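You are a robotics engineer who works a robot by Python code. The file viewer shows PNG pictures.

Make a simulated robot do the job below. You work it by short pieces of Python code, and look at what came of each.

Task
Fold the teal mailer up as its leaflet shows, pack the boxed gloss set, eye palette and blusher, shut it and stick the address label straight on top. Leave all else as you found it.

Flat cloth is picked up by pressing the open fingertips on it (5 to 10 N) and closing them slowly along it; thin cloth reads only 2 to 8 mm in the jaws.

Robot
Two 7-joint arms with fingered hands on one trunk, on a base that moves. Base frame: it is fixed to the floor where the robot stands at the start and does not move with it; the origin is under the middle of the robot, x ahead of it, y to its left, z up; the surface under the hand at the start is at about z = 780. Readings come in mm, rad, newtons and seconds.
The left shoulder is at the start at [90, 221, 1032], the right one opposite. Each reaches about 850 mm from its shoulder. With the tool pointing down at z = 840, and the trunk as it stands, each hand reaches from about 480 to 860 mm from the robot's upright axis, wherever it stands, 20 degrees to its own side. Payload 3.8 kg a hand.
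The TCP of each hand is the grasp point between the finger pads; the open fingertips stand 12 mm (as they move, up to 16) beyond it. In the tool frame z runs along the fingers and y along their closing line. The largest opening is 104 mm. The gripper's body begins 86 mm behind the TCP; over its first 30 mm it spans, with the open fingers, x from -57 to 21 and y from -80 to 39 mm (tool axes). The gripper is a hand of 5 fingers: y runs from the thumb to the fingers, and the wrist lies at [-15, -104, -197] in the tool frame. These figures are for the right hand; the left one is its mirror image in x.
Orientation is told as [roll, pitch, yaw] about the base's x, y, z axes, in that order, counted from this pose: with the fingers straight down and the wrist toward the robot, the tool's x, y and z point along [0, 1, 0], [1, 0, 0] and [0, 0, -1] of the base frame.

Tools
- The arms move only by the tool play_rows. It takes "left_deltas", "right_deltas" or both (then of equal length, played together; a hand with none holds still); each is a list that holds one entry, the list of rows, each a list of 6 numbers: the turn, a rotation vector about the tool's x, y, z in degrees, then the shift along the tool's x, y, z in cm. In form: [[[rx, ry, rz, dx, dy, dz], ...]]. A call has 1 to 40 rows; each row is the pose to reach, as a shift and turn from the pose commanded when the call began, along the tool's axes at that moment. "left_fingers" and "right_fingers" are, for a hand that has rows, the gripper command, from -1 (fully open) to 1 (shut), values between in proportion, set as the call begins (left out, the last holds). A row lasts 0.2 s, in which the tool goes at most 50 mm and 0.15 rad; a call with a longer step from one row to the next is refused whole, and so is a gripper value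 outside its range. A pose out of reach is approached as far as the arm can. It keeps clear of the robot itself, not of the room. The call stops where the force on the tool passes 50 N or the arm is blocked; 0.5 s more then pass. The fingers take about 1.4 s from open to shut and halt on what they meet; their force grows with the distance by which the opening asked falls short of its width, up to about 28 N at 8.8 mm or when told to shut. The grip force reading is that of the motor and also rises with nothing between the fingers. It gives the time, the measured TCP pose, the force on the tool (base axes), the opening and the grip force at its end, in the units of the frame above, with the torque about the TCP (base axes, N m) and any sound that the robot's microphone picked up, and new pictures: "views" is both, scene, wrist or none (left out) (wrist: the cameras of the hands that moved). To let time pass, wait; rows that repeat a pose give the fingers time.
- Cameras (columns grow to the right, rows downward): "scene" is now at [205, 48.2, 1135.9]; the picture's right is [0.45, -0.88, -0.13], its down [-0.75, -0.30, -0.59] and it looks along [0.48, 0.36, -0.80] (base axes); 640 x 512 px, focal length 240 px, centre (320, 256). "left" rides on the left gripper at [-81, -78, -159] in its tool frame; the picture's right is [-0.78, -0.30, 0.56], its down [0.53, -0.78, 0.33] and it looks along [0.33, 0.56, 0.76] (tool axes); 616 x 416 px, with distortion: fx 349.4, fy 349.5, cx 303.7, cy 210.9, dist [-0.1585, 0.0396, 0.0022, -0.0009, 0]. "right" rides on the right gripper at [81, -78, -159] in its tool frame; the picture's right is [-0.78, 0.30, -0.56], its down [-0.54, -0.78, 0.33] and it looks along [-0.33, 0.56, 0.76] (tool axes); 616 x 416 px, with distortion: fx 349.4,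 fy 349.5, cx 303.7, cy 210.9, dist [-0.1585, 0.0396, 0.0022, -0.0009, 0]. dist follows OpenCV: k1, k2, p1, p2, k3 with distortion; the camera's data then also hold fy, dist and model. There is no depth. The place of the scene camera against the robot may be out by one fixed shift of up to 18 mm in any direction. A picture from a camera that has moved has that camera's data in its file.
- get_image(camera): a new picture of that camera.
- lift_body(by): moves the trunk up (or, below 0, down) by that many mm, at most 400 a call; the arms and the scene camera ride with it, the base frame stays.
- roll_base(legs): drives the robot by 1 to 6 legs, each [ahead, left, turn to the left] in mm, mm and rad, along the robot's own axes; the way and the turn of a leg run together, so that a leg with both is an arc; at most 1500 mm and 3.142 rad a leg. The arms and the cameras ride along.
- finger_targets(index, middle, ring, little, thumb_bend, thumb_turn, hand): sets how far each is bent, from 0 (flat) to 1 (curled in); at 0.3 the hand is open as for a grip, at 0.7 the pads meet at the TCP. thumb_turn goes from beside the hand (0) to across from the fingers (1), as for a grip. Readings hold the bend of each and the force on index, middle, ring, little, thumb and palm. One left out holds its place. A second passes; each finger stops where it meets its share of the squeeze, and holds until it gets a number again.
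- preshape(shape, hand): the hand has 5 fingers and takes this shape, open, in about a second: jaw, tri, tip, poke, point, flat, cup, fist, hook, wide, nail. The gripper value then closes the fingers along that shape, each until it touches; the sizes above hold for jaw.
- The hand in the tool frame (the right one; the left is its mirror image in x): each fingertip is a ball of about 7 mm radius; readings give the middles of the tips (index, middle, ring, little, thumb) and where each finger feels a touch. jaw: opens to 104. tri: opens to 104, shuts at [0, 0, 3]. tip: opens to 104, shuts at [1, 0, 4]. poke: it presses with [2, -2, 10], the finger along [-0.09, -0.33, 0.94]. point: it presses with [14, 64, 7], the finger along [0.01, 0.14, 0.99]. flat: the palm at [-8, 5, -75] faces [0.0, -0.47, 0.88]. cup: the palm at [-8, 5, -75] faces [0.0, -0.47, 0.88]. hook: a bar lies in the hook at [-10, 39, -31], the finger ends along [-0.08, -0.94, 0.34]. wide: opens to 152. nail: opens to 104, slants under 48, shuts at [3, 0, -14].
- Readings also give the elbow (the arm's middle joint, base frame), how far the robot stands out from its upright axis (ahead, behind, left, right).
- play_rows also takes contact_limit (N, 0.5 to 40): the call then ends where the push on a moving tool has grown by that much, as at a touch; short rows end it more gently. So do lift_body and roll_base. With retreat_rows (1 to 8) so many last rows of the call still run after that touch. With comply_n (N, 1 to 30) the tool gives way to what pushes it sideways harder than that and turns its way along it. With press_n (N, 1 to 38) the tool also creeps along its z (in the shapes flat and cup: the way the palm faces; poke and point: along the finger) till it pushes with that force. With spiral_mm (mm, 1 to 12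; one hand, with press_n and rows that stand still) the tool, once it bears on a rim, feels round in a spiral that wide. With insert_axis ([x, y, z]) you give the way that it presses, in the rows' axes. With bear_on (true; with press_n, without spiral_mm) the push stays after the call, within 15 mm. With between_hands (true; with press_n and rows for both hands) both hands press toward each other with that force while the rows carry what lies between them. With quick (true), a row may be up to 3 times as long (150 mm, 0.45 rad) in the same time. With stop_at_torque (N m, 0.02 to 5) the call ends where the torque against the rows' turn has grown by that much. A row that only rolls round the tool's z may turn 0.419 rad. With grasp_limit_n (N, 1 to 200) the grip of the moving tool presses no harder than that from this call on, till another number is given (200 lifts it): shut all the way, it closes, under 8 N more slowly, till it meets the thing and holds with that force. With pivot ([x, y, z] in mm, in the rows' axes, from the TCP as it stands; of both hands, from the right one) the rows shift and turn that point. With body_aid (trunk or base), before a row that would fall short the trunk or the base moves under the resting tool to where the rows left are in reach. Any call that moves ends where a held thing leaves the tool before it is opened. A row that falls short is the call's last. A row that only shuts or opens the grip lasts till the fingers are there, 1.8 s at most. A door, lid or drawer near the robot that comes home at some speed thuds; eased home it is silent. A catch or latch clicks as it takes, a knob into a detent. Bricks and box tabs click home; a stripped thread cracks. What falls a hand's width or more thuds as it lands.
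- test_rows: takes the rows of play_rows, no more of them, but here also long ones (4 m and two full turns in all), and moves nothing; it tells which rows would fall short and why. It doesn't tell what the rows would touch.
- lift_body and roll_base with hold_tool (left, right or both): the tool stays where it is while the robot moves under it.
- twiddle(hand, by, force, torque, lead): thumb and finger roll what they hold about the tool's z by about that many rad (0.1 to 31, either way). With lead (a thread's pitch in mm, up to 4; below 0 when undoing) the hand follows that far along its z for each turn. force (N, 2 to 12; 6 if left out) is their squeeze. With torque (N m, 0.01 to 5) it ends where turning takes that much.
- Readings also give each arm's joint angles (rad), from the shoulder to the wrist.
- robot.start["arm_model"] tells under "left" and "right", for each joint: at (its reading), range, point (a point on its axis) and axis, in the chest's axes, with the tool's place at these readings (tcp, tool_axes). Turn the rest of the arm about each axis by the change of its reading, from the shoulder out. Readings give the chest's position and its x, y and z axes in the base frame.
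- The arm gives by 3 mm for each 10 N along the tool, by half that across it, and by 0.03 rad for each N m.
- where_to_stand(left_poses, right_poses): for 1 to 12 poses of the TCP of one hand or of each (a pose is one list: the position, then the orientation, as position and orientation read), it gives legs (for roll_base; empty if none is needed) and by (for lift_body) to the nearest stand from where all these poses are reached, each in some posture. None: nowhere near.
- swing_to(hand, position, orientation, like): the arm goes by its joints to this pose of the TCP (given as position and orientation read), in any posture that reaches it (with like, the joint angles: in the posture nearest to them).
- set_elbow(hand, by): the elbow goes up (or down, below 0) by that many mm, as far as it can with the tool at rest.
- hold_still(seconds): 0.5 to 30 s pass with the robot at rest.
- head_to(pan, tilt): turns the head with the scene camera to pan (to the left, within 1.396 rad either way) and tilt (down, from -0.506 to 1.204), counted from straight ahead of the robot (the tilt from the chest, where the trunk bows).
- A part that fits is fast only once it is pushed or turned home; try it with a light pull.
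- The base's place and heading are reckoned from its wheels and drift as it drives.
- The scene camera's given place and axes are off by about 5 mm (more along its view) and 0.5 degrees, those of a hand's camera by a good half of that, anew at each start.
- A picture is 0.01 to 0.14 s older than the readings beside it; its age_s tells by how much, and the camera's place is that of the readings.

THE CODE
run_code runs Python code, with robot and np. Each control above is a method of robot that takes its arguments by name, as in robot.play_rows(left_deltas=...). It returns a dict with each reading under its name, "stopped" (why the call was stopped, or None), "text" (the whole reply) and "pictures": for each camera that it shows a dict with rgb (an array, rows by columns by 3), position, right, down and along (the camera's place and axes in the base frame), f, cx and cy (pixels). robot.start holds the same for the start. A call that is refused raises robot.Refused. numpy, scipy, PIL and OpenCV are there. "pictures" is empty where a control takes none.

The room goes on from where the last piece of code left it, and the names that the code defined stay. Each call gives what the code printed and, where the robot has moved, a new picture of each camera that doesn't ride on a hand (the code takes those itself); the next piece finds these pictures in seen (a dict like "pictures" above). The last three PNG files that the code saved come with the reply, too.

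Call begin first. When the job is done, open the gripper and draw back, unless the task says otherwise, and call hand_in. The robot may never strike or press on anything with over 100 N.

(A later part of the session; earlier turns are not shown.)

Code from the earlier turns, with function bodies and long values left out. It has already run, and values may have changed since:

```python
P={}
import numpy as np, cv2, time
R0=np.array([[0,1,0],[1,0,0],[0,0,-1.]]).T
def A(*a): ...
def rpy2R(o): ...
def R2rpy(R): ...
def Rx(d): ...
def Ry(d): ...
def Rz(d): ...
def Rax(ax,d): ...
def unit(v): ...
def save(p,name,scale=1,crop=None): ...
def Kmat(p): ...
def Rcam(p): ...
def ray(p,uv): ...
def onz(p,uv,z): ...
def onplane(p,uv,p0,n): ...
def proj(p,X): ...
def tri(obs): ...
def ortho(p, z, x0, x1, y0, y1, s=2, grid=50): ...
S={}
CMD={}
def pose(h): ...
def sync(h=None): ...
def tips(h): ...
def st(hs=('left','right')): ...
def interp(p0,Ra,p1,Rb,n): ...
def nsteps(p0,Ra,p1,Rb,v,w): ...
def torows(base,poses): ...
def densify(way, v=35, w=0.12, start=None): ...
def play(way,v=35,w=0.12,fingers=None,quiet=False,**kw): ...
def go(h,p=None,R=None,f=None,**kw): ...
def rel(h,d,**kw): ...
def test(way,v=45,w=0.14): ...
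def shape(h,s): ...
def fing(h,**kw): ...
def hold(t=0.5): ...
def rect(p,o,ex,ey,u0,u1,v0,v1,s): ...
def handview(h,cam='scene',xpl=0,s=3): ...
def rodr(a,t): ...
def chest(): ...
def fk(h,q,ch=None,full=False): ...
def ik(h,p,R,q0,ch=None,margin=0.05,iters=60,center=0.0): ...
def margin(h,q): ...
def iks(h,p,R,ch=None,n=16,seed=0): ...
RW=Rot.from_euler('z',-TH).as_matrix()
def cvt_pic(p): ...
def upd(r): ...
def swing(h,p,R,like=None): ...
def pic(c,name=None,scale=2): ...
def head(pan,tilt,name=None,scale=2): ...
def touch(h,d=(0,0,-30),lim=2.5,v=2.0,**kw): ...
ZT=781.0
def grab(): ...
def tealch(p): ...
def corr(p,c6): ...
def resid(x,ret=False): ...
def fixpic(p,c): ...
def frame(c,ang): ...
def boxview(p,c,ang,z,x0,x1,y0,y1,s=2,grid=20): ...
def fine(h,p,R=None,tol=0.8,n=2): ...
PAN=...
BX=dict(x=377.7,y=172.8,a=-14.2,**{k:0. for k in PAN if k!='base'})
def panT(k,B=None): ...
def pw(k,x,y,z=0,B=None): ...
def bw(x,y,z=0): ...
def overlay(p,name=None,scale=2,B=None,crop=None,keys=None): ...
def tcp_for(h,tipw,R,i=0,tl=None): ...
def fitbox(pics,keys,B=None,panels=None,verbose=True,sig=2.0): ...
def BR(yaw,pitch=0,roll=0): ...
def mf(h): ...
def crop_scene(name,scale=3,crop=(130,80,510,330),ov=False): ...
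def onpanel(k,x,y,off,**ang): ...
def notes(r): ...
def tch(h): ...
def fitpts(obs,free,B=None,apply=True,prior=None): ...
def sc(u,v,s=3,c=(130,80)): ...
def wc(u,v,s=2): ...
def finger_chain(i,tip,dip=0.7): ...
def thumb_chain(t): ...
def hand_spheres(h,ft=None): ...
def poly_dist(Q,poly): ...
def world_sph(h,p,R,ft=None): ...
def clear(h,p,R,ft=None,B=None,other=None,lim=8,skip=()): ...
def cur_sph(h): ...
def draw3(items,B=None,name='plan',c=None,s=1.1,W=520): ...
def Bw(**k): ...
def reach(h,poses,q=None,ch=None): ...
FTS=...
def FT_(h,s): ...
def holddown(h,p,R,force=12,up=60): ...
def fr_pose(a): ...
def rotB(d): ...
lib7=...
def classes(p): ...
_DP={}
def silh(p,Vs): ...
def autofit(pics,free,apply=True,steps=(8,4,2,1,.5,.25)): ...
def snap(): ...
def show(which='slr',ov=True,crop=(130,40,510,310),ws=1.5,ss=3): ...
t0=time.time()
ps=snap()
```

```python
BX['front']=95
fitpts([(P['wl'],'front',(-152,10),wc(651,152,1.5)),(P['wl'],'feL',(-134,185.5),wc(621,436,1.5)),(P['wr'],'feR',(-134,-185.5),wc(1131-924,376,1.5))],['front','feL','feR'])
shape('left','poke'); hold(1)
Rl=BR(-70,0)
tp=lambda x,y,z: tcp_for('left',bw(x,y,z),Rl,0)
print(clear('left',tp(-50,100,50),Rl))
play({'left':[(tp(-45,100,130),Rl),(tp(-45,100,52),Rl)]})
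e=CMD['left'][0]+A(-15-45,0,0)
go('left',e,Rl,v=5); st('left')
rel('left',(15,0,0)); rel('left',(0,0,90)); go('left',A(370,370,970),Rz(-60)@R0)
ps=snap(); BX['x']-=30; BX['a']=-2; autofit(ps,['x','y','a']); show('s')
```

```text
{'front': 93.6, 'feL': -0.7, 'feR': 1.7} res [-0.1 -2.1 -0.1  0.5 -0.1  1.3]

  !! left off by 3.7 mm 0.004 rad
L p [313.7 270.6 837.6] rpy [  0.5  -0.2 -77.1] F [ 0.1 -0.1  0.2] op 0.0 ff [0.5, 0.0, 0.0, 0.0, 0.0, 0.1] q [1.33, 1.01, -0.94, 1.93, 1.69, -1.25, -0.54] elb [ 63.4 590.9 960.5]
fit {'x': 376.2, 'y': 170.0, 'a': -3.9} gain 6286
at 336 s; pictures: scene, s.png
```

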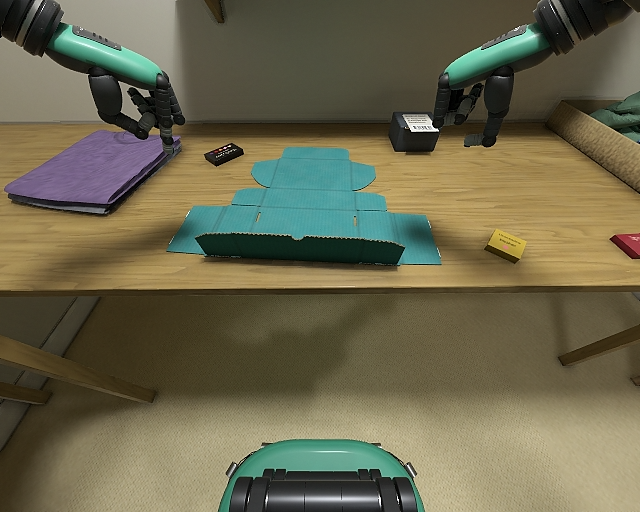

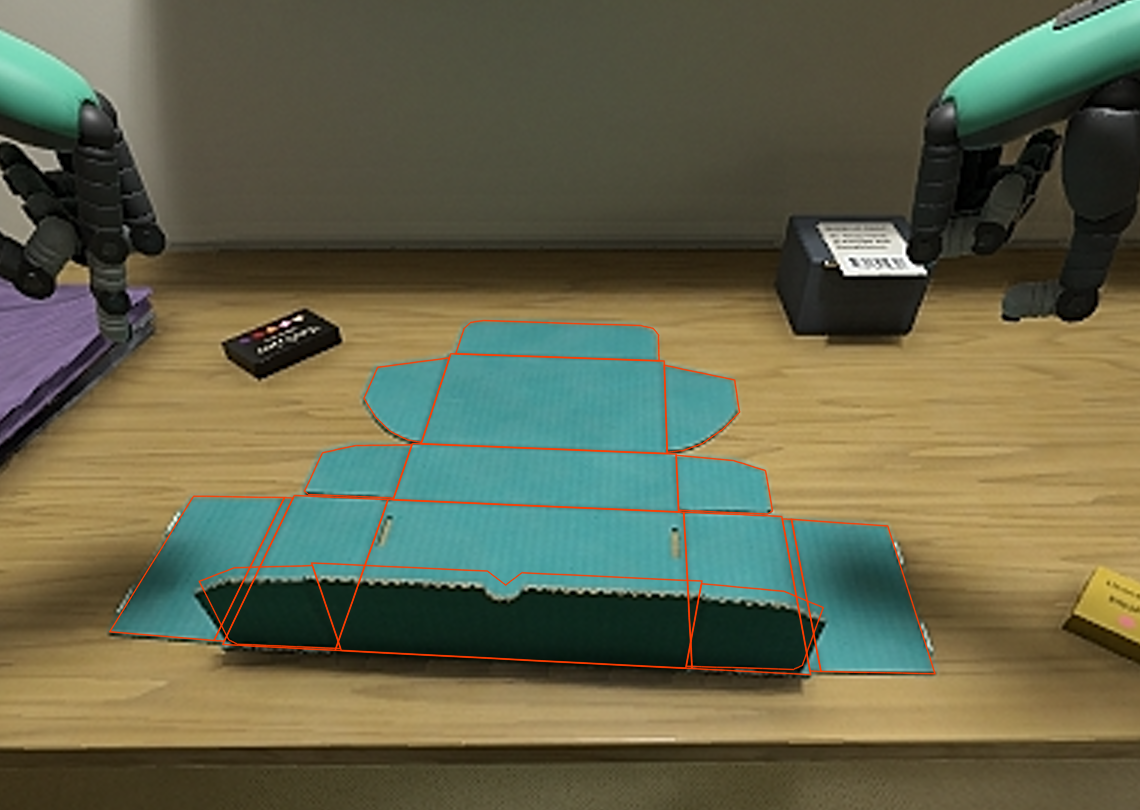

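```python
BX['front']=86
cp,cR=chest(); ch=(cp+A(130,20,0),cR)
def mind(h,p,R,ft,B,skipn=(),other=None,skip=()):
    C,r,n=world_sph(h,p,R,ft); m=~np.isin(n,skipn); C,r=C[m],r[m]; best=1e9
    for k in PAN:
        if k in skip: continue
        Rk,t=panT(k,B); L=(C-t)@Rk
        if np.abs(L[:,2]).min()>70: continue
        best=min(best,(np.hypot(poly_dist(L[:,:2],PAN[k][3]),L[:,2]+1.3)-1.3-r).min())
    best=min(best,(np.hypot(np.maximum(238-C[:,0],0),np.maximum(C[:,2]-ZT,0))-r).min())
    if other is not None: best=min(best,(np.linalg.norm(C[:,None]-other[0][None],axis=2)-r[:,None]-other[1][None]).min())
    return best
q0=np.array(S['right_joint angles'])
# orientation = lid-follow roll about box y (phi) * yaw * pitch
def Rh(phi,yaw,pitch): return Rz(BX['a'])@Ry(-phi)@Rz(yaw)@Ry(pitch)@R0
for th in [10,25,40,55,70,85,100,120]:
    B=Bw(back=th,lid=5,wR=8); out=[]
    for phi in [-30,-15,0,15,30,45,60]:
        for yaw in [70,90,110]:
            for pitch in [-10,-25,-40,-55]:
                R=Rh(phi,yaw,pitch); tp=tcp_for('right',pw('wR',228,-160,-10,B),R,tl=FTS['thookc'][4])
                d=mind('right',tp,R,FTS['thookc'],B,('th3','th2'))
                if d>4:
                    d2=mind('right',tp,R,FTS['thookc'],B,('th3',))
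                    q,e,er=ik('right',tp,R,q0,ch,center=0.15,iters=32)
                    if e<2 and margin('right',q)>0.15 and d2>-1: out.append((phi,yaw,pitch,int(d),int(d2),round(margin('right',q),1)))
    print(th,len(out),out[:30])
```

```text
10 35 [(0, 70, -25, 7, 2, 0.8), (0, 70, -40, 8, 5, 0.7), (0, 70, -55, 9, 8, 0.7), (0, 90, -10, 7, 1, 0.7), (0, 90, -25, 8, 4, 0.7), (0, 90, -40, 8, 8, 0.6), (0, 90, -55, 6, 6, 0.5), (0, 110, -10, 6, 0, 0.4), (15, 70, -10, 8, 0, 1.0), (15, 70, -25, 7, 3, 0.8), (15, 70, -40, 7, 6, 0.7), (15, 70, -55, 9, 8, 0.7), (15, 90, -10, 8, 1, 0.9), (15, 90, -25, 8, 4, 0.8), (15, 90, -40, 9, 8, 0.7), (15, 90, -55, 12, 9, 0.5), (15, 110, -10, 8, 0, 0.6), (15, 110, -25, 7, 3, 0.5), (15, 110, -40, 8, 6, 0.2), (30, 70, -10, 6, 0, 0.9), (30, 70, -25, 5, 3, 0.8), (30, 70, -40, 7, 7, 0.7), (30, 90, -10, 7, 1, 1.0), (30, 90, -25, 8, 4, 0.8), (30, 90, -40, 9, 8, 0.7), (30, 110, -10, 7, 1, 0.9), (30, 110, -25, 8, 3, 0.7), (30, 110, -40, 9, 6, 0.5), (45, 70, -10, 4, 1, 0.7), (45, 90, -10, 5, 1, 0.8)]
25 40 [(15, 70, -25, 7, 2, 0.8), (15, 70, -40, 8, 5, 0.7), (15, 70, -55, 9, 8, 0.7), (15, 90, -10, 7, 1, 0.9), (15, 90, -25, 8, 4, 0.8), (15, 90, -40, 8, 8, 0.7), (15, 90, -55, 6, 6, 0.6), (15, 110, -10, 6, 0, 0.6), (15, 110, -25, 5, 3, 0.5), (15, 110, -40, 7, 7, 0.3), (30, 70, -10, 8, 0, 0.8), (30, 70, -25, 7, 3, 0.8), (30, 70, -40, 7, 6, 0.7), (30, 70, -55, 8, 8, 0.7), (30, 90, -10, 8, 1, 0.9), (30, 90, -25, 8, 4, 0.8), (30, 90, -40, 9, 8, 0.7), (30, 90, -55, 12, 11, 0.6), (30, 110, -10, 8, 0, 0.9), (30, 110, -25, 7, 3, 0.7), (30, 110, -40, 8, 6, 0.5), (30, 110, -55, 10, 10, 0.2), (45, 70, -10, 6, 0, 0.6), (45, 70, -25, 5, 3, 0.8), (45, 70, -40, 4, 4, 0.8), (45, 90, -10, 7, 1, 0.7), (45, 90, -25, 8, 4, 0.8), (45, 90, -40, 9, 8, 0.7), (45, 90, -55, 9,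 9, 0.6), (45, 110, -10, 7, 1, 0.9)]
40 33 [(30, 70, -25, 7, 2, 0.7), (30, 70, -40, 8, 5, 0.7), (30, 70, -55, 9, 8, 0.7), (30, 90, -10, 7, 1, 0.8), (30, 90, -25, 8, 4, 0.7), (30, 90, -40, 8, 8, 0.6), (30, 90, -55, 6, 6, 0.6), (30, 110, -10, 6, 0, 0.9), (30, 110, -25, 5, 3, 0.7), (30, 110, -40, 7, 7, 0.5), (30, 110, -55, 6, 6, 0.3), (45, 70, -10, 8, 0, 0.5), (45, 70, -25, 7, 3, 0.6), (45, 70, -40, 7, 6, 0.7), (45, 70, -55, 5, 5, 0.7), (45, 90, -10, 8, 1, 0.6), (45, 90, -25, 8, 4, 0.7), (45, 90, -40, 9, 8, 0.6), (45, 90, -55, 12, 11, 0.6), (45, 110, -10, 8, 0, 0.7), (45, 110, -25, 7, 3, 0.8), (45, 110, -40, 8, 6, 0.7), (45, 110, -55, 10, 10, 0.4), (60, 70, -10, 6, 0, 0.5), (60, 70, -25, 5, 3, 0.6), (60, 90, -10, 7, 1, 0.5), (60, 90, -25, 8, 4, 0.7), (60, 90, -40, 9, 8, 0.7), (60, 90, -55, 12, 11, 0.6), (60, 110, -10, 7, 1, 0.6)]
55 22 [(45, 70, -25, 7, 2, 0.5), (45, 70, -40, 8, 5, 0.6), (45, 70, -55, 9, 8, 0.7), (45, 90, -10, 7, 1, 0.5), (45, 90, -25, 8, 4, 0.6), (45, 90, -40, 8, 8, 0.6), (45, 90, -55, 6, 6, 0.6), (45, 110, -10, 6, 0, 0.6), (45, 110, -25, 5, 3, 0.8), (45, 110, -40, 7, 7, 0.6), (45, 110, -55, 6, 6, 0.5), (60, 70, -10, 8, 0, 0.3), (60, 70, -25, 7, 3, 0.5), (60, 70, -40, 7, 6, 0.6), (60, 90, -10, 8, 1, 0.4), (60, 90, -25, 8, 4, 0.5), (60, 90, -40, 9, 8, 0.6), (60, 90, -55, 12, 11, 0.6), (60, 110, -10, 8, 0, 0.5), (60, 110, -25, 7, 3, 0.6), (60, 110, -40, 8, 6, 0.6), (60, 110, -55, 10, 10, 0.6)]
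70 11 [(60, 70, -25, 7, 2, 0.3), (60, 70, -40, 8, 5, 0.5), (60, 70, -55, 9, 8, 0.7), (60, 90, -10, 7, 1, 0.3), (60, 90, -25, 8, 4, 0.4), (60, 90, -40, 8, 8, 0.5), (60, 90, -55, 6, 6, 0.6), (60, 110, -10, 6, 0, 0.3), (60, 110, -25, 5, 3, 0.5), (60, 110, -40, 7, 7, 0.6), (60, 110, -55, 6, 6, 0.5)]
85 6 [(-30, 70, -10, 6, 2, 0.6), (-30, 70, -25, 6, 0, 0.7), (-30, 90, -25, 6, 4, 0.5), (-30, 90, -40, 12, 0, 0.5), (-30, 110, -40, 5, 3, 0.3), (-30, 110, -55, 13, 0, 0.4)]
100 14 [(-30, 70, -10, 13, 2, 0.7), (-30, 70, -25, 11, 0, 0.6), (-30, 70, -40, 10, 0, 0.5), (-30, 90, -10, 6, 6, 0.5), (-30, 90, -25, 15, 3, 0.5), (-30, 90, -40, 17, 0, 0.4), (-30, 110, -25, 7, 5, 0.4), (-30, 110, -40, 17, 1, 0.4), (-15, 70, -10, 6, 2, 0.6), (-15, 70, -25, 6, 0, 0.5), (-15, 90, -25, 6, 4, 0.5), (-15, 90, -40, 12, 0, 0.3), (-15, 110, -40, 5, 3, 0.4), (-15, 110, -55, 13, 0, 0.4)]
120 24 [(-30, 70, -10, 20, 3, 0.6), (-30, 70, -25, 17, 1, 0.4), (-30, 70, -40, 14, 0, 0.3), (-30, 90, -10, 13, 6, 0.5), (-30, 90, -25, 22, 3, 0.4), (-30, 90, -40, 19, 0, 0.2), (-30, 110, -10, 8, 7, 0.4), (-30, 110, -25, 20, 3, 0.3), (-30, 110, -40, 22, 0, 0.4), (-15, 70, -10, 15, 2, 0.4), (-15, 70, -25, 13, 0, 0.3), (-15, 70, -40, 11, 0, 0.2), (-15, 90, -10, 8, 6, 0.5), (-15, 90, -25, 18, 3, 0.4), (-15, 90, -40, 17, 0, 0.2), (-15, 110, -25, 10, 5, 0.4), (-15, 110, -40, 21, 0, 0.3), (0, 70, -10, 9, 2, 0.2), (0, 70, -25, 8, 0, 0.2), (0, 90, -25, 9, 3, 0.4), (0, 110, -40, 9, 3, 0.2), (0, 110, -55, 17, 0, 0.4), (15, 90, -55, 7, 0, 0.4), (15, 110, -55, 4, 2, 0.4)]
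at 336 s; pictures: none, as the robot has not moved
```

```python
def Lh_(phi,yaw,pitch): return Rz(BX['a'])@Ry(-phi)@Rz(-yaw)@Ry(pitch)@R0
ftL=FT_('left','thookc')
def bk_pose(th,ft=ftL,lid=4,w=6):
    k=min(th/15,1); B=Bw(back=th,lid=lid*k,wL=w*k)
    R=Lh_(max(th-10,0) if th<70 else 60+(th-70)*0.9,88+10*np.clip((th-30)/50,0,1),-np.interp(th,[0,5,25,70],[0,-0+10,32,42]))
    return tcp_for('left',pw('wL',232,160,-10,B),R,tl=ft[4]),R,B
q=np.array(S['left_joint angles'])
for th in [0,5,10,25,40,55,70,85,100,110,122]:
    p,R,B=bk_pose(th); q,e,er=ik('left',p,R,q,ch,center=0.15)
    print(th,clear('left',p,R,ftL,B,lim=7),'|',round(e),round(margin('left',q),2),np.round(q,1).tolist(),fk('left',q,ch,True)[2][[3,5]].round().tolist())
for nm,R,tp_,B in [('jaw',BR(90,-1.2),bw(0,0,9),Bw(back=75,lid=5)),('jaw',BR(90,-1.2),bw(0,0,9),Bw(back=90,lid=5))]:
    print(nm,clear('right',tp_,R,FT_('right',nm),B,lim=20,skip=('base',)),reach('right',[(tp_,R)],ch=ch))
for pitch in [0,-10]:
  for x,y in [(-22,-50),(-22,-80),(-30,-60)]:
    R=BR(90,pitch); tp_=tcp_for('right',bw(x,y,7),R,tl=FTS['flat'][1])
    print(pitch,x,y,clear('right',tp_,R,FT_('right','flat'),Bw(back=122,lid=6),lim=15,skip=('base',)),reach('right',[(tp_,R)],ch=ch))
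draw3([world_sph('left',*bk_pose(122)[:2],ftL),world_sph('right',tp_,R,FT_('right','flat'))],bk_pose(122)[2],s=0.75);
```

```text
0 th2/table:-8 th3/table:-8 mid1/wL:-2 th3/wL:-2 mid1/lid:-2 mid2/wL:-2 mid2/lid:-2 th2/wL:-0 idx1/wL:-0 | 0 0.54 [1.6, 0.3, -1.0, 0.6, 1.7, -1.5, -1.4] [[311.0, 434.0, 967.0], [637.0, 388.0, 955.0]]
5 th3/wL:0 th2/wL:1 th2/table:2 th3/table:2 mid1/wL:7 | 0 0.49 [1.6, 0.3, -0.9, 0.5, 1.7, -1.5, -1.5] [[310.0, 439.0, 965.0], [638.0, 419.0, 957.0]]
10 th3/wL:0 th2/wL:2 | 0 0.45 [1.5, 0.3, -0.8, 0.6, 1.8, -1.6, -1.5] [[308.0, 446.0, 963.0], [637.0, 435.0, 963.0]]
25 th3/wL:0 th2/wL:6 | 0 0.52 [1.3, 0.5, -0.5, 1.0, 1.9, -1.5, -1.6] [[270.0, 495.0, 911.0], [595.0, 477.0, 963.0]]
40 th3/wL:0 th2/wL:7 | 0 0.56 [1.1, 0.5, -0.4, 1.3, 1.9, -1.4, -1.7] [[242.0, 516.0, 884.0], [554.0, 486.0, 983.0]]
55 th3/wL:0 | 0 0.55 [1.0, 0.6, -0.2, 1.5, 1.9, -1.5, -1.8] [[215.0, 528.0, 862.0], [514.0, 493.0, 996.0]]
70 th3/wL:0 | 0 0.53 [0.8, 0.6, -0.1, 1.7, 2.0, -1.5, -2.0] [[186.0, 537.0, 842.0], [472.0, 500.0, 1002.0]]
85 th3/wL:0 | 0 0.55 [0.7, 0.6, 0.0, 1.9, 2.0, -1.5, -2.2] [[146.0, 542.0, 820.0], [418.0, 502.0, 1001.0]]
100 th3/wL:0 | 0 0.42 [0.4, 0.5, 0.2, 2.1, 1.9, -1.5, -2.4] [[98.0, 529.0, 791.0], [365.0, 506.0, 981.0]]
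110 th3/wL:0 | 0 0.32 [0.3, 0.4, 0.3, 2.2, 1.9, -1.5, -2.6] [[63.0, 509.0, 773.0], [333.0, 508.0, 960.0]]
122 th3/wL:0 ring2/wL:7 | 0 0.18 [0.1, 0.3, 0.4, 2.3, 1.9, -1.5, -2.8] [[21.0, 478.0, 757.0], [300.0, 510.0, 929.0]]
jaw th3/table:1 mid3/table:2 idx3/table:3 ring3/table:6 idx2/table:17 th2/table:18 mid2/table:19 ('0.49', [1.68, 0.74, -1.51, 2.02, 1.6, -0.92, -0.29])
jaw th3/table:1 mid3/table:2 idx3/table:3 ring3/table:6 wrist/wR:8 wrist/lid:9 wrist/flap:12 idx2/table:17 th2/table:18 ('0.49', [1.68, 0.74, -1.51, 2.02, 1.6, -0.92, -0.29])
0 -22 -50 palm/wR:-2 th3/front:-0 mid3/table:3 th3/feR:4 ring3/table:7 idx3/table:7 lit1/wR:7 th2/feR:8 th2/front:9 ('0.25', [1.58, 1.3, -1.49, 2.26, 1.78, -0.94, -0.68])
0 -22 -80 th3/feR:-1 mid3/table:3 th2/feR:7 ring3/table:7 idx3/table:7 th3/front:10 lit3/sR:12 lit1/wR:12 palm/wR:13 ('0.26', [1.57, 1.39, -1.49, 2.26, 1.86, -0.96, -0.8])
0 -30 -60 th3/front:-8 th3/feR:-6 th2/feR:-1 mid3/table:3 palm/wR:6 ring3/table:7 idx3/table:7 th1/feR:10 th2/front:10 ('0.22', [1.58, 1.34, -1.49, 2.29, 1.8, -0.94, -0.71])
-10 -22 -50 th3/front:-1 th3/feR:2 mid3/table:3 idx3/table:5 ring3/table:5 th2/feR:6 lit3/table:8 mid2/table:11 th2/front:11 ('0.30', [1.44, 1.35, -1.47, 2.22, 1.96, -0.78, -0.95])
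-10 -22 -80 th3/feR:-1 mid3/table:3 idx3/table:5 ring3/table:5 th2/feR:6 lit3/sR:6 lit3/table:8 mid2/table:11 th3/front:13 ('0.31', [1.45, 1.43, -1.48, 2.2, 2.05, -0.81, -1.08])
-10 -30 -60 th3/feR:-8 th3/front:-8 th2/feR:-2 mid3/table:3 idx3/table:5 ring3/table:5 th1/feR:8 lit3/table:8 mid2/table:11 ('0.27', [1.44, 1.4, -1.48, 2.24, 1.98, -0.78, -0.99])
at 336 s; pictures: plan.png
```

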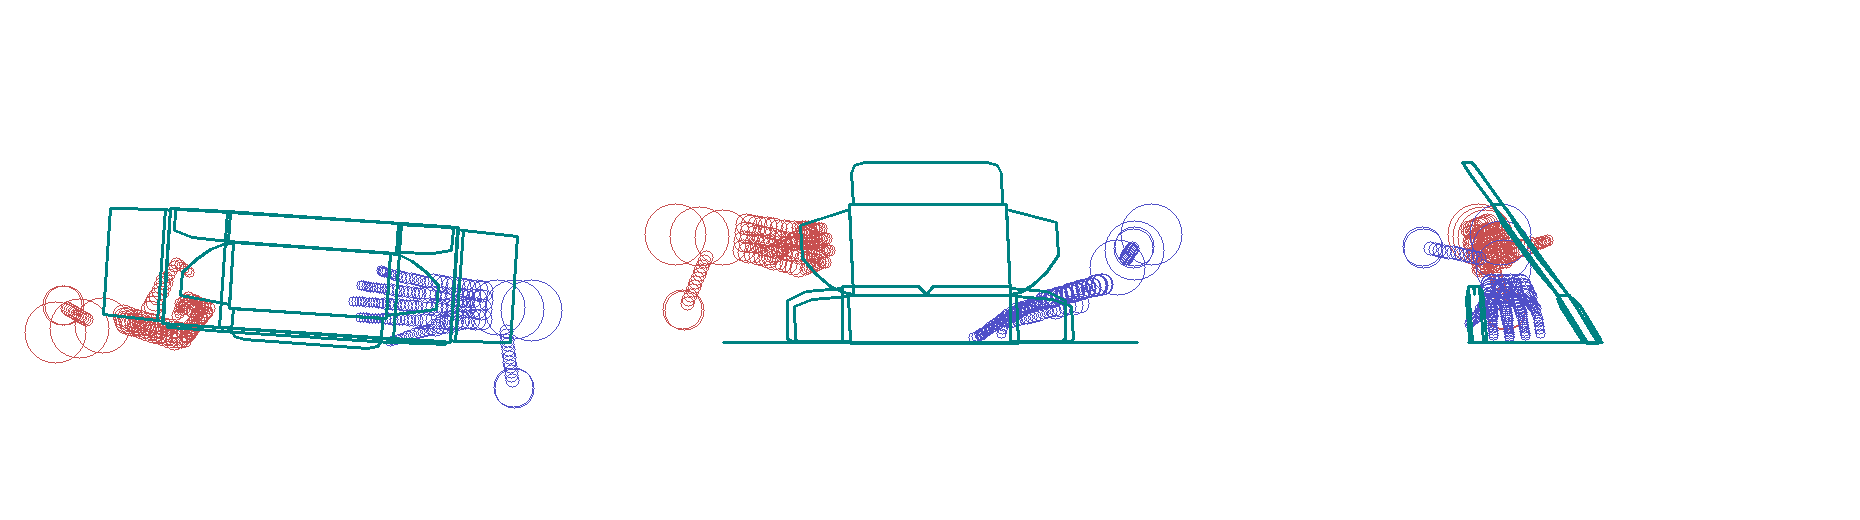

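```python
def drive(dx,dy,dth=0,**kw):
    r=upd(robot.roll_base(legs=[[dx,dy,dth]],**kw)); notes(r); hold(0.5); sync(); print('base',RW@A(*S['robot x, y, heading'][:2],0),S['robot x, y, heading'][2],r['stopped'])
def settle(h,tmax=4):
    last=np.array(S[h+'_fingertips'])
    for i in range(int(tmax/0.5)):
        hold(0.5); cur=np.array(S[h+'_fingertips'])
        if np.abs(cur-last).max()<1.6 and i>0: break
        last=cur
    return cur
def thook(h,curl=1.0,f=0.2):
    shape(h,'nail'); go(h,f=f); settle(h); fing(h,index=curl,middle=curl,ring=curl,little=curl); print(settle(h).tolist())
thook('left'); shape('right','jaw'); go('right',f=-1); settle('right')
drive(150,25)
play({'left':[(A(440,400,970),Rz(-60)@R0)],'right':[(A(440,-60,970),Rz(60)@R0)]})
head(0,0.75)
ps=snap(); autofit(ps,['x','y','a']); show('sl',crop=(80,60,560,380),ss=2.5)
```

```text
[[-5.3, -5.1, -58.3], [9.5, -7.5, -56.6], [24.9, -9.8, -61.6], [35.0, -8.8, -66.8], [-1.4, -28.9, -14.5]]
base [-39.3 159.9   0. ] 0.278 None
  !! right off by 3.3 mm 0.005 rad
fit {'x': 378.2, 'y': 171.0, 'a': -3.9} gain 1824
at 352 s; pictures: scene, s.png, w.png
```

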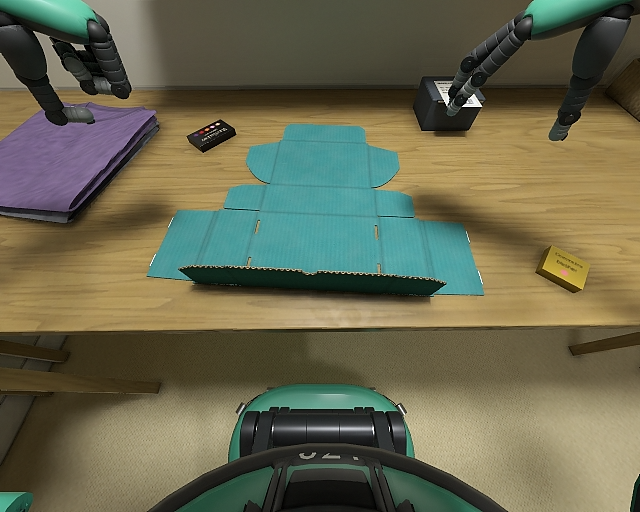

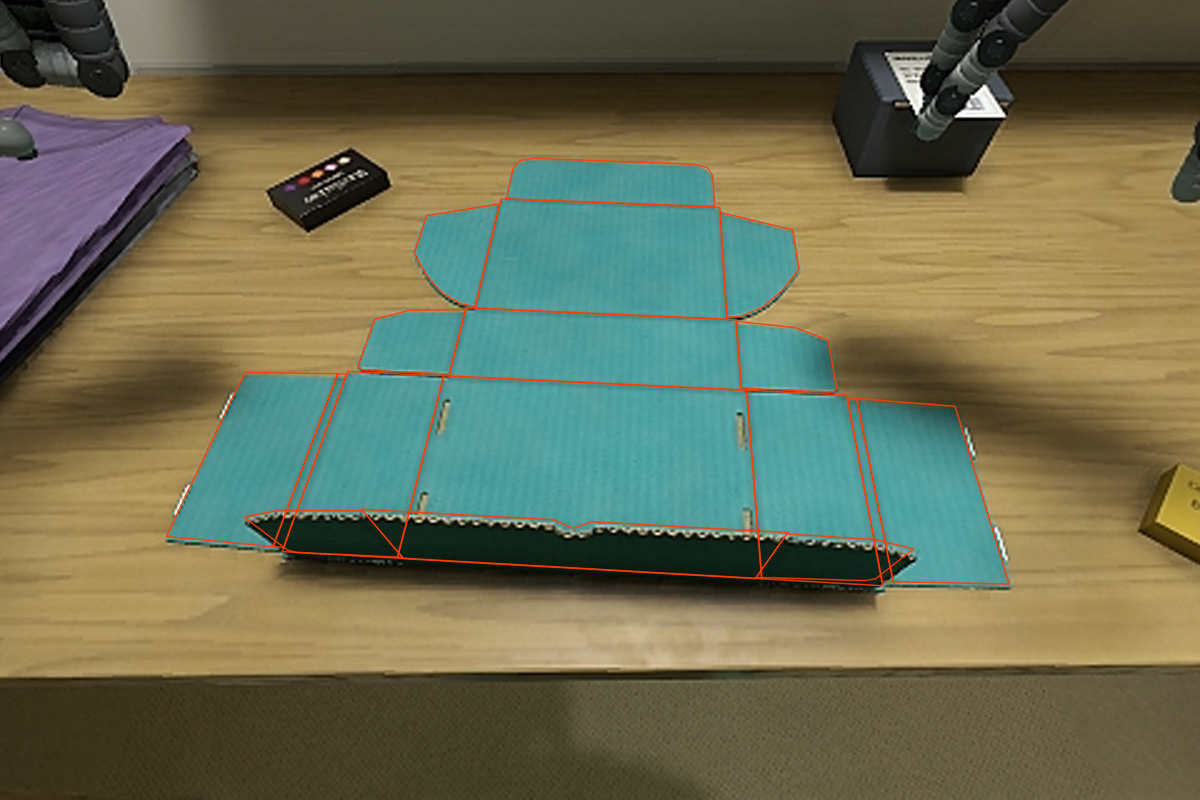

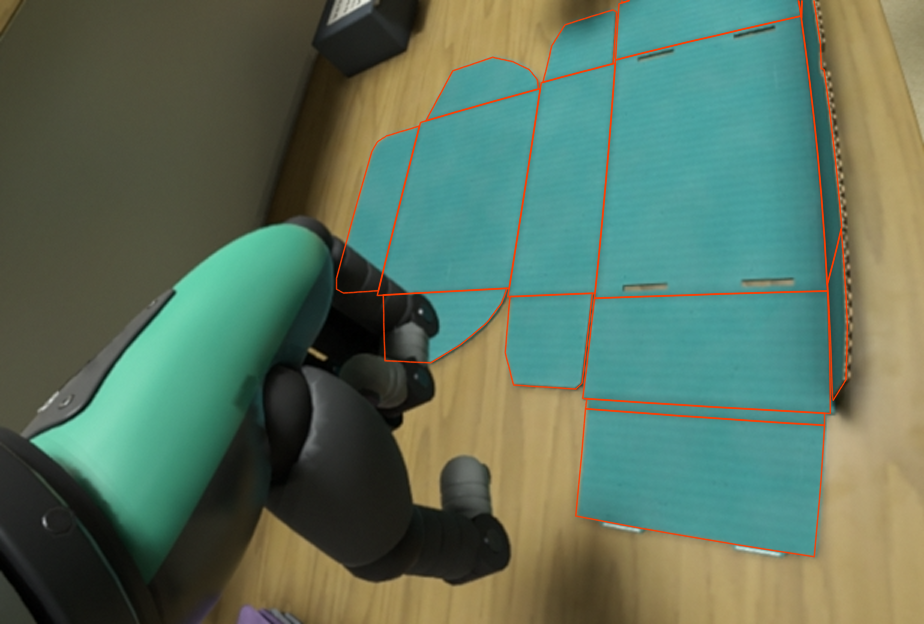

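```python
Rr=BR(88,-1.2)
print(test({'right':[(bw(0,0,120),Rr),(bw(0,0,12),Rr)]}))
go('right',bw(0,0,125),Rr)
holddown('right',bw(0,0,9),Rr,12); st('right')
Rl=Lh_(0,88,0)
tpL=lambda x,y,z,R=Rl: tcp_for('left',bw(x,y,z),R,4)
print(test({'left':[(tpL(236,190,90),Rl),(tpL(236,190,5),Rl),(tpL(236,160,5),Rl)]}))
play({'left':[(tpL(236,192,90),Rl),(tpL(236,192,22),Rl)]}); fine('left',tpL(236,192,22),Rl)
touch('left',(0,0,-22),lim=2.5); print(mf('left'),tch('left'),tips('left')[4]); st('left')
ps=snap(); show('l',ws=2,ov=False)
```

```text
every row is in reach
right fingertips at the last pose, as now bent (base frame): [[297.0, 327.0, 791.0], [314.0, 331.0, 791.0], [330.0, 334.0, 795.0], [345.0, 335.0, 814.0], [325.0, 212.0, 790.0]]
  !! right off by 3.5 mm 0.002 rad
right holds [-1.2 -3.3 13.3] [0.0, 9.6, 0.0, 0.1, 4.0, 0.0]
R p [380.  172.5 791.8] rpy [-0.5 -1.8 84.1] F [-1.3 -2.5 13.4] op 92.3 ff [0.0, 9.6, 0.0, 0.1, 4.0, 0.0] q [1.88, 0.77, -1.74, 2.1, 1.63, -0.76, -0.2] elb [ 274.6 -246.4 1033.1]
every row is in reach
left fingertips at the last pose, as now bent (base frame): [[512.0, 453.0, 831.0], [526.0, 459.0, 830.0], [540.0, 465.0, 835.0], [551.0, 467.0, 840.0], [510.0, 477.0, 788.0]]
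[-0.1  0.2  0.6] [None, None, None, None, [1.5, -23.4, -7.3]] [627.4 346.3 787. ]
L p [628.  317.4 772.4] rpy [  0.    0.1 -91.6] F [-0.3  0.3  1.4] op 33.8 ff [0.0, 0.0, 0.0, 0.0, 0.5, 0.0] q [1.54, 0.41, -1.0, 0.74, 1.68, -1.5, -1.36] elb [322.7 474.3 962.1]
at 374 s; pictures: scene, w.png
```

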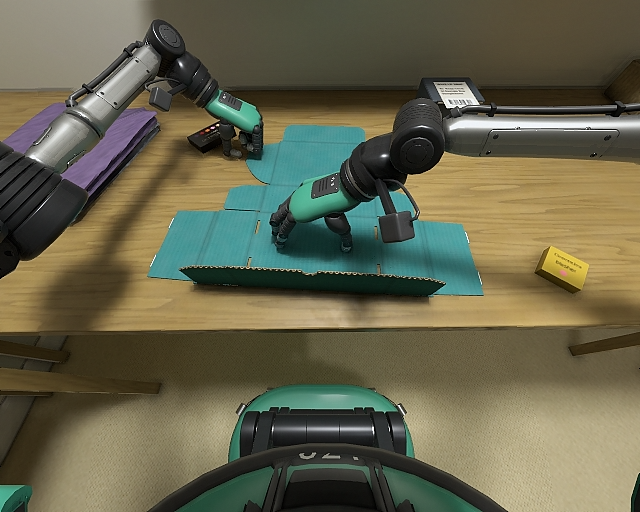

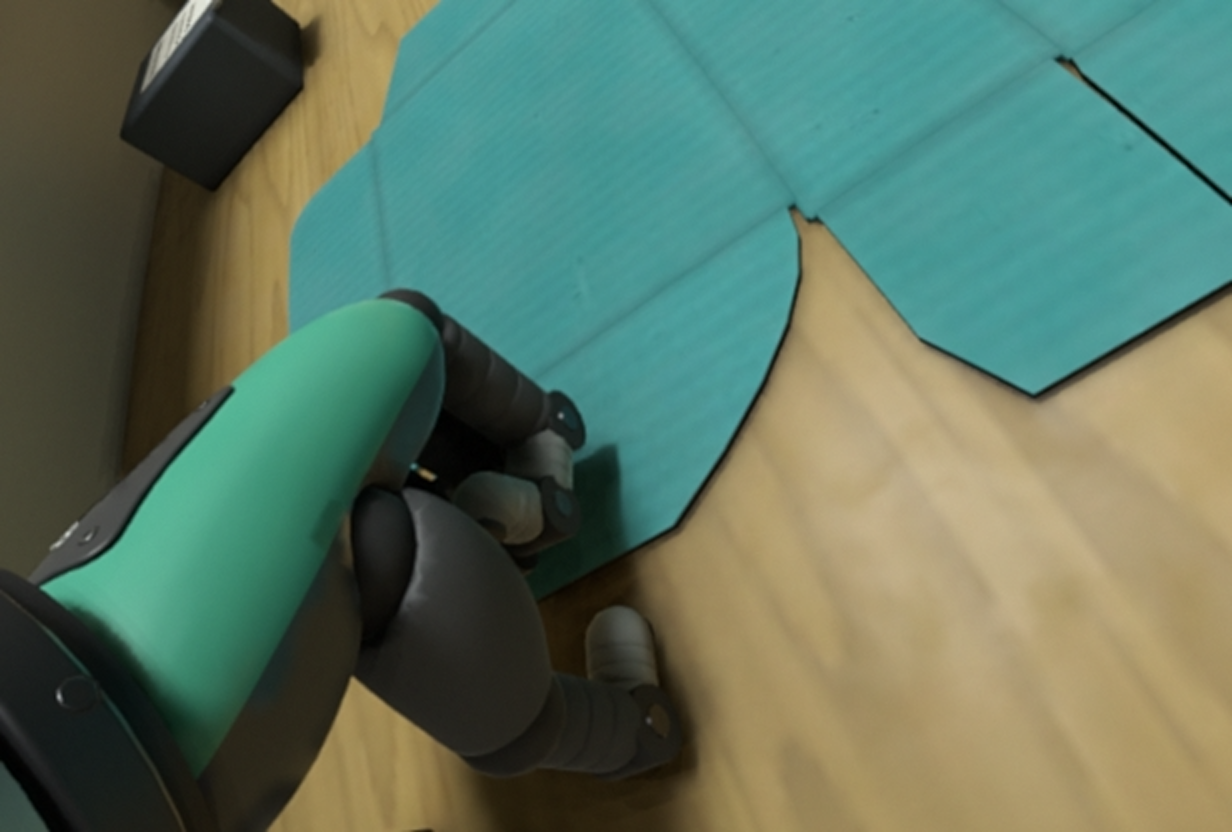

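```python
rel('left',(0,0,-1.2),v=1); print(mf('left'))
d=Rz(BX['a'])@A(0,-1,0)
for i in range(8):
    rel('left',d*3,v=1.5); F=mf('left'); print(i,F,np.round(Rz(-BX['a'])@(tips('left')[4]-bw(0,0,0)),1),tch('left'))
    if abs(F[1])>7: break
ps=snap(); show('l',ws=2,ov=False)
```

```text
[-0.3  0.6  3.5]
0 [-0.3  2.1  4.6] [238.4 190.2   4.5] [None, None, None, None, [1.8, -23.6, -7.0]]
1 [0.1 1.6 4.6] [238.8 185.1   4.2] [None, None, None, None, [2.4, -23.6, -7.6]]
2 [-0.5  1.9  5.2] [238.8 182.4   4.1] [None, None, None, None, [2.0, -22.9, -6.9]]
3 [0.5 1.9 4.5] [239.5 179.1   3.1] [None, None, None, None, [2.6, -24.2, -7.0]]
4 [-0.3  2.3  4.9] [239.3 176.2   4.5] [None, None, None, None, [1.6, -24.5, -7.8]]
5 [0.4 1.7 2.8] [238.6 173.5   3.4] [None, None, None, None, [1.8, -23.4, -8.7]]
6 [0.8 2.4 3.4] [239.  171.9   4.3] [None, None, None, None, [1.1, -22.8, -9.5]]
7 [0.6 2.7 5.4] [239.4 169.5   4. ] [None, None, None, None, [1.4, -23.2, -8.5]]
at 389 s; pictures: scene, w.png
```

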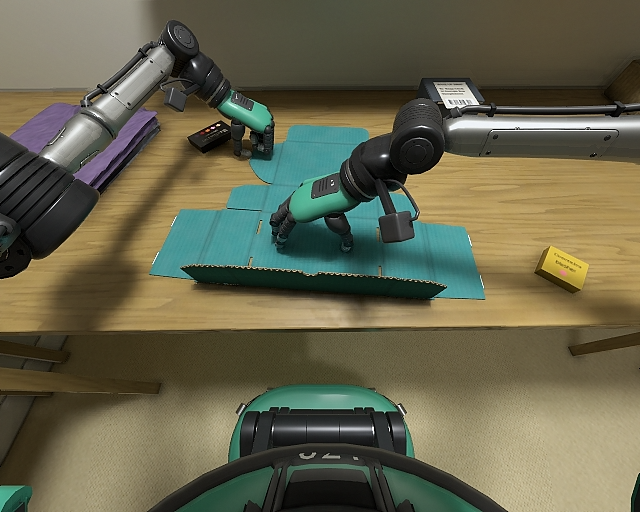

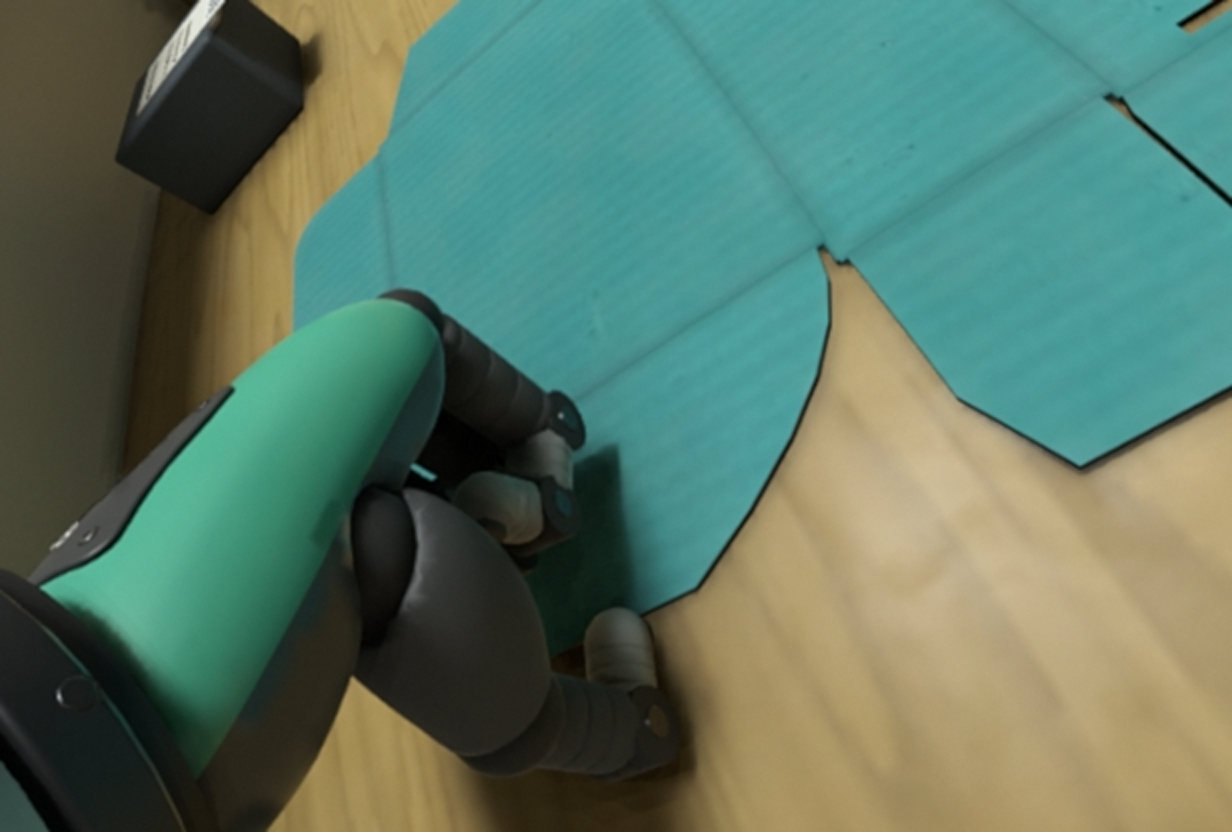

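```python
for i in range(4):
    rel('left',d*1.0+A(0,0,2.5),v=1); F=mf('left'); print(i,F,np.round(Rz(-BX['a'])@(tips('left')[4]-bw(0,0,0)),1),tch('left'),S['left_finger forces'])
ps=snap(); show('ls',ws=2,ov=False,crop=(180,100,340,220),ss=6)
```

```text
0 [0.4 0.3 0.1] [237.6 167.4   6.2] None [0.1, 0.0, 0.1, 0.0, 0.2, 0.1]
1 [0.2 0.3 0. ] [238.8 167.3   7.8] None [0.1, 0.1, 0.0, 0.1, 0.1, 0.0]
2 [-0.1 -0.3 -0.1] [238.1 163.7   9. ] None [0.0, 0.1, 0.0, 0.1, 0.1, 0.0]
3 [-0.2 -0.1 -0.4] [237.2 164.2  13. ] None [0.0, 0.0, 0.0, 0.0, 0.0, 0.1]
at 398 s; pictures: scene, s.png, w.png
```

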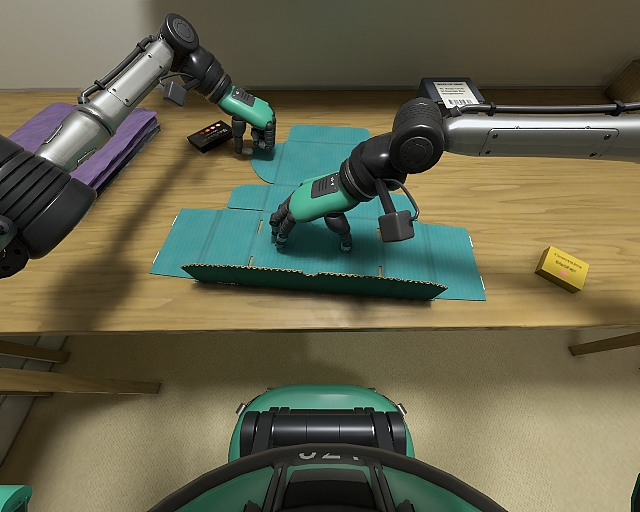

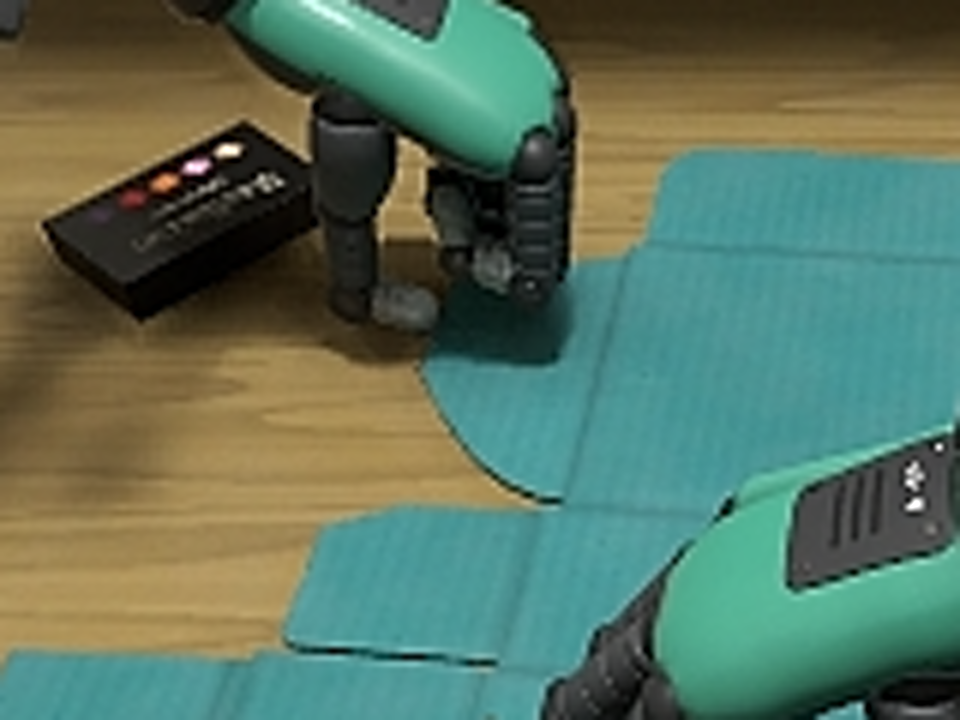

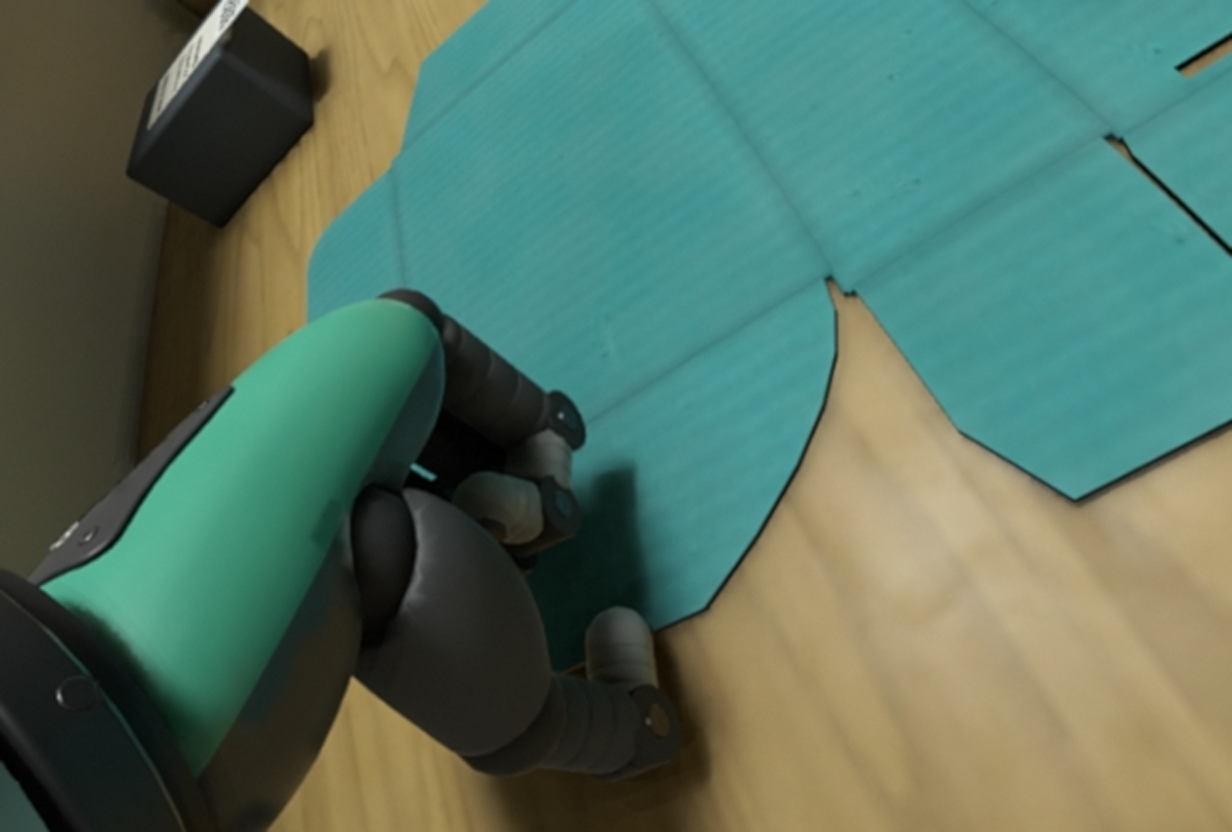

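```python
rel('left',-d*22); 
ps=snap(); autofit(ps,['x','y','a']); d=Rz(BX['a'])@A(0,-1,0)
sync('right'); rel('right',(0,0,35),v=15)
Rr=BR(80,-1.2)
print(clear('right',bw(232,-35,9),Rr,other=cur_sph('left'),skip=('lid',)))
holddown('right',bw(232,-35,9),Rr,20)
Rl=Lh_(0,88,8)
go('left',tpL(238,186,16,Rl),Rl); fine('left',tpL(238,186,16,Rl),Rl)
touch('left',(0,0,-18),lim=2.5); rel('left',(0,0,-2),v=1); print(mf('left'),tch('left'))
def tipb(h,i): return np.round(Rz(-BX['a'])@(tips(h)[i]-bw(0,0,0)),1)
for i in range(9):
    rel('left',d*2.5,v=1.5); F=mf('left'); print(i,F,tipb('left',4),tch('left'),S['right_mean force'])
    if abs(F[1])>11: break
ps=snap(); show('l',ws=2,ov=False)
```

```text
fit {'x': 377.8, 'y': 169.0, 'a': -5.2} gain 6659
th3/table:1 mid3/table:2 idx3/table:3 ring3/table:6 th3/wR:6
  !! right off by 10.1 mm 0.012 rad
right holds [-0.3 -0.  20.7] [0.1, 9.0, 0.0, 0.0, 11.4, 0.0]
[-0.1  0.6  5.4] [None, None, None, None, [3.5, -21.7, -8.0]]
0 [0.3 2.3 6.7] [240.8 188.    3.6] [None, None, None, None, [3.3, -23.1, -6.8]] [ 0.1 -0.4  3.5]
1 [-0.2  2.7  6.3] [239.7 183.    4.2] [None, None, None, None, [1.7, -22.7, -6.7]] [0.4 0.3 3.4]
2 [0.7 3.4 8.5] [239.7 181.    5.1] [None, None, None, None, [2.8, -23.0, -6.5]] [0.9 0.1 3.3]
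3 [0.7 2.5 7.8] [238.9 178.8   4.9] [None, None, None, None, [2.8, -23.0, -6.5]] [ 0.7 -0.5  3.2]
4 [0.6 2.9 7.4] [239.2 176.4   3.8] [None, None, None, None, [3.0, -22.3, -6.9]] [ 0.7 -0.5  3.5]
5 [0.3 3.2 8.4] [239.5 174.2   5.3] [None, None, None, None, [2.8, -22.4, -6.8]] [ 0.9 -0.4  3.6]
6 [0.9 4.7 6.9] [240.2 172.5   5.7] [None, None, None, None, [1.4, -24.5, -8.3]] [ 0.4 -1.5  3.9]
7 [0.4 5.4 8.4] [241.3 170.7   5.4] [None, None, None, None, [0.0, -24.2, -8.9]] [-0.5 -1.   3.7]
8 [0.4 6.  8.2] [240.4 168.    6.2] [None, None, None, None, [0.0, -24.2, -8.8]] [-0.6 -1.2  3.4]
at 435 s; pictures: scene, w.png
```

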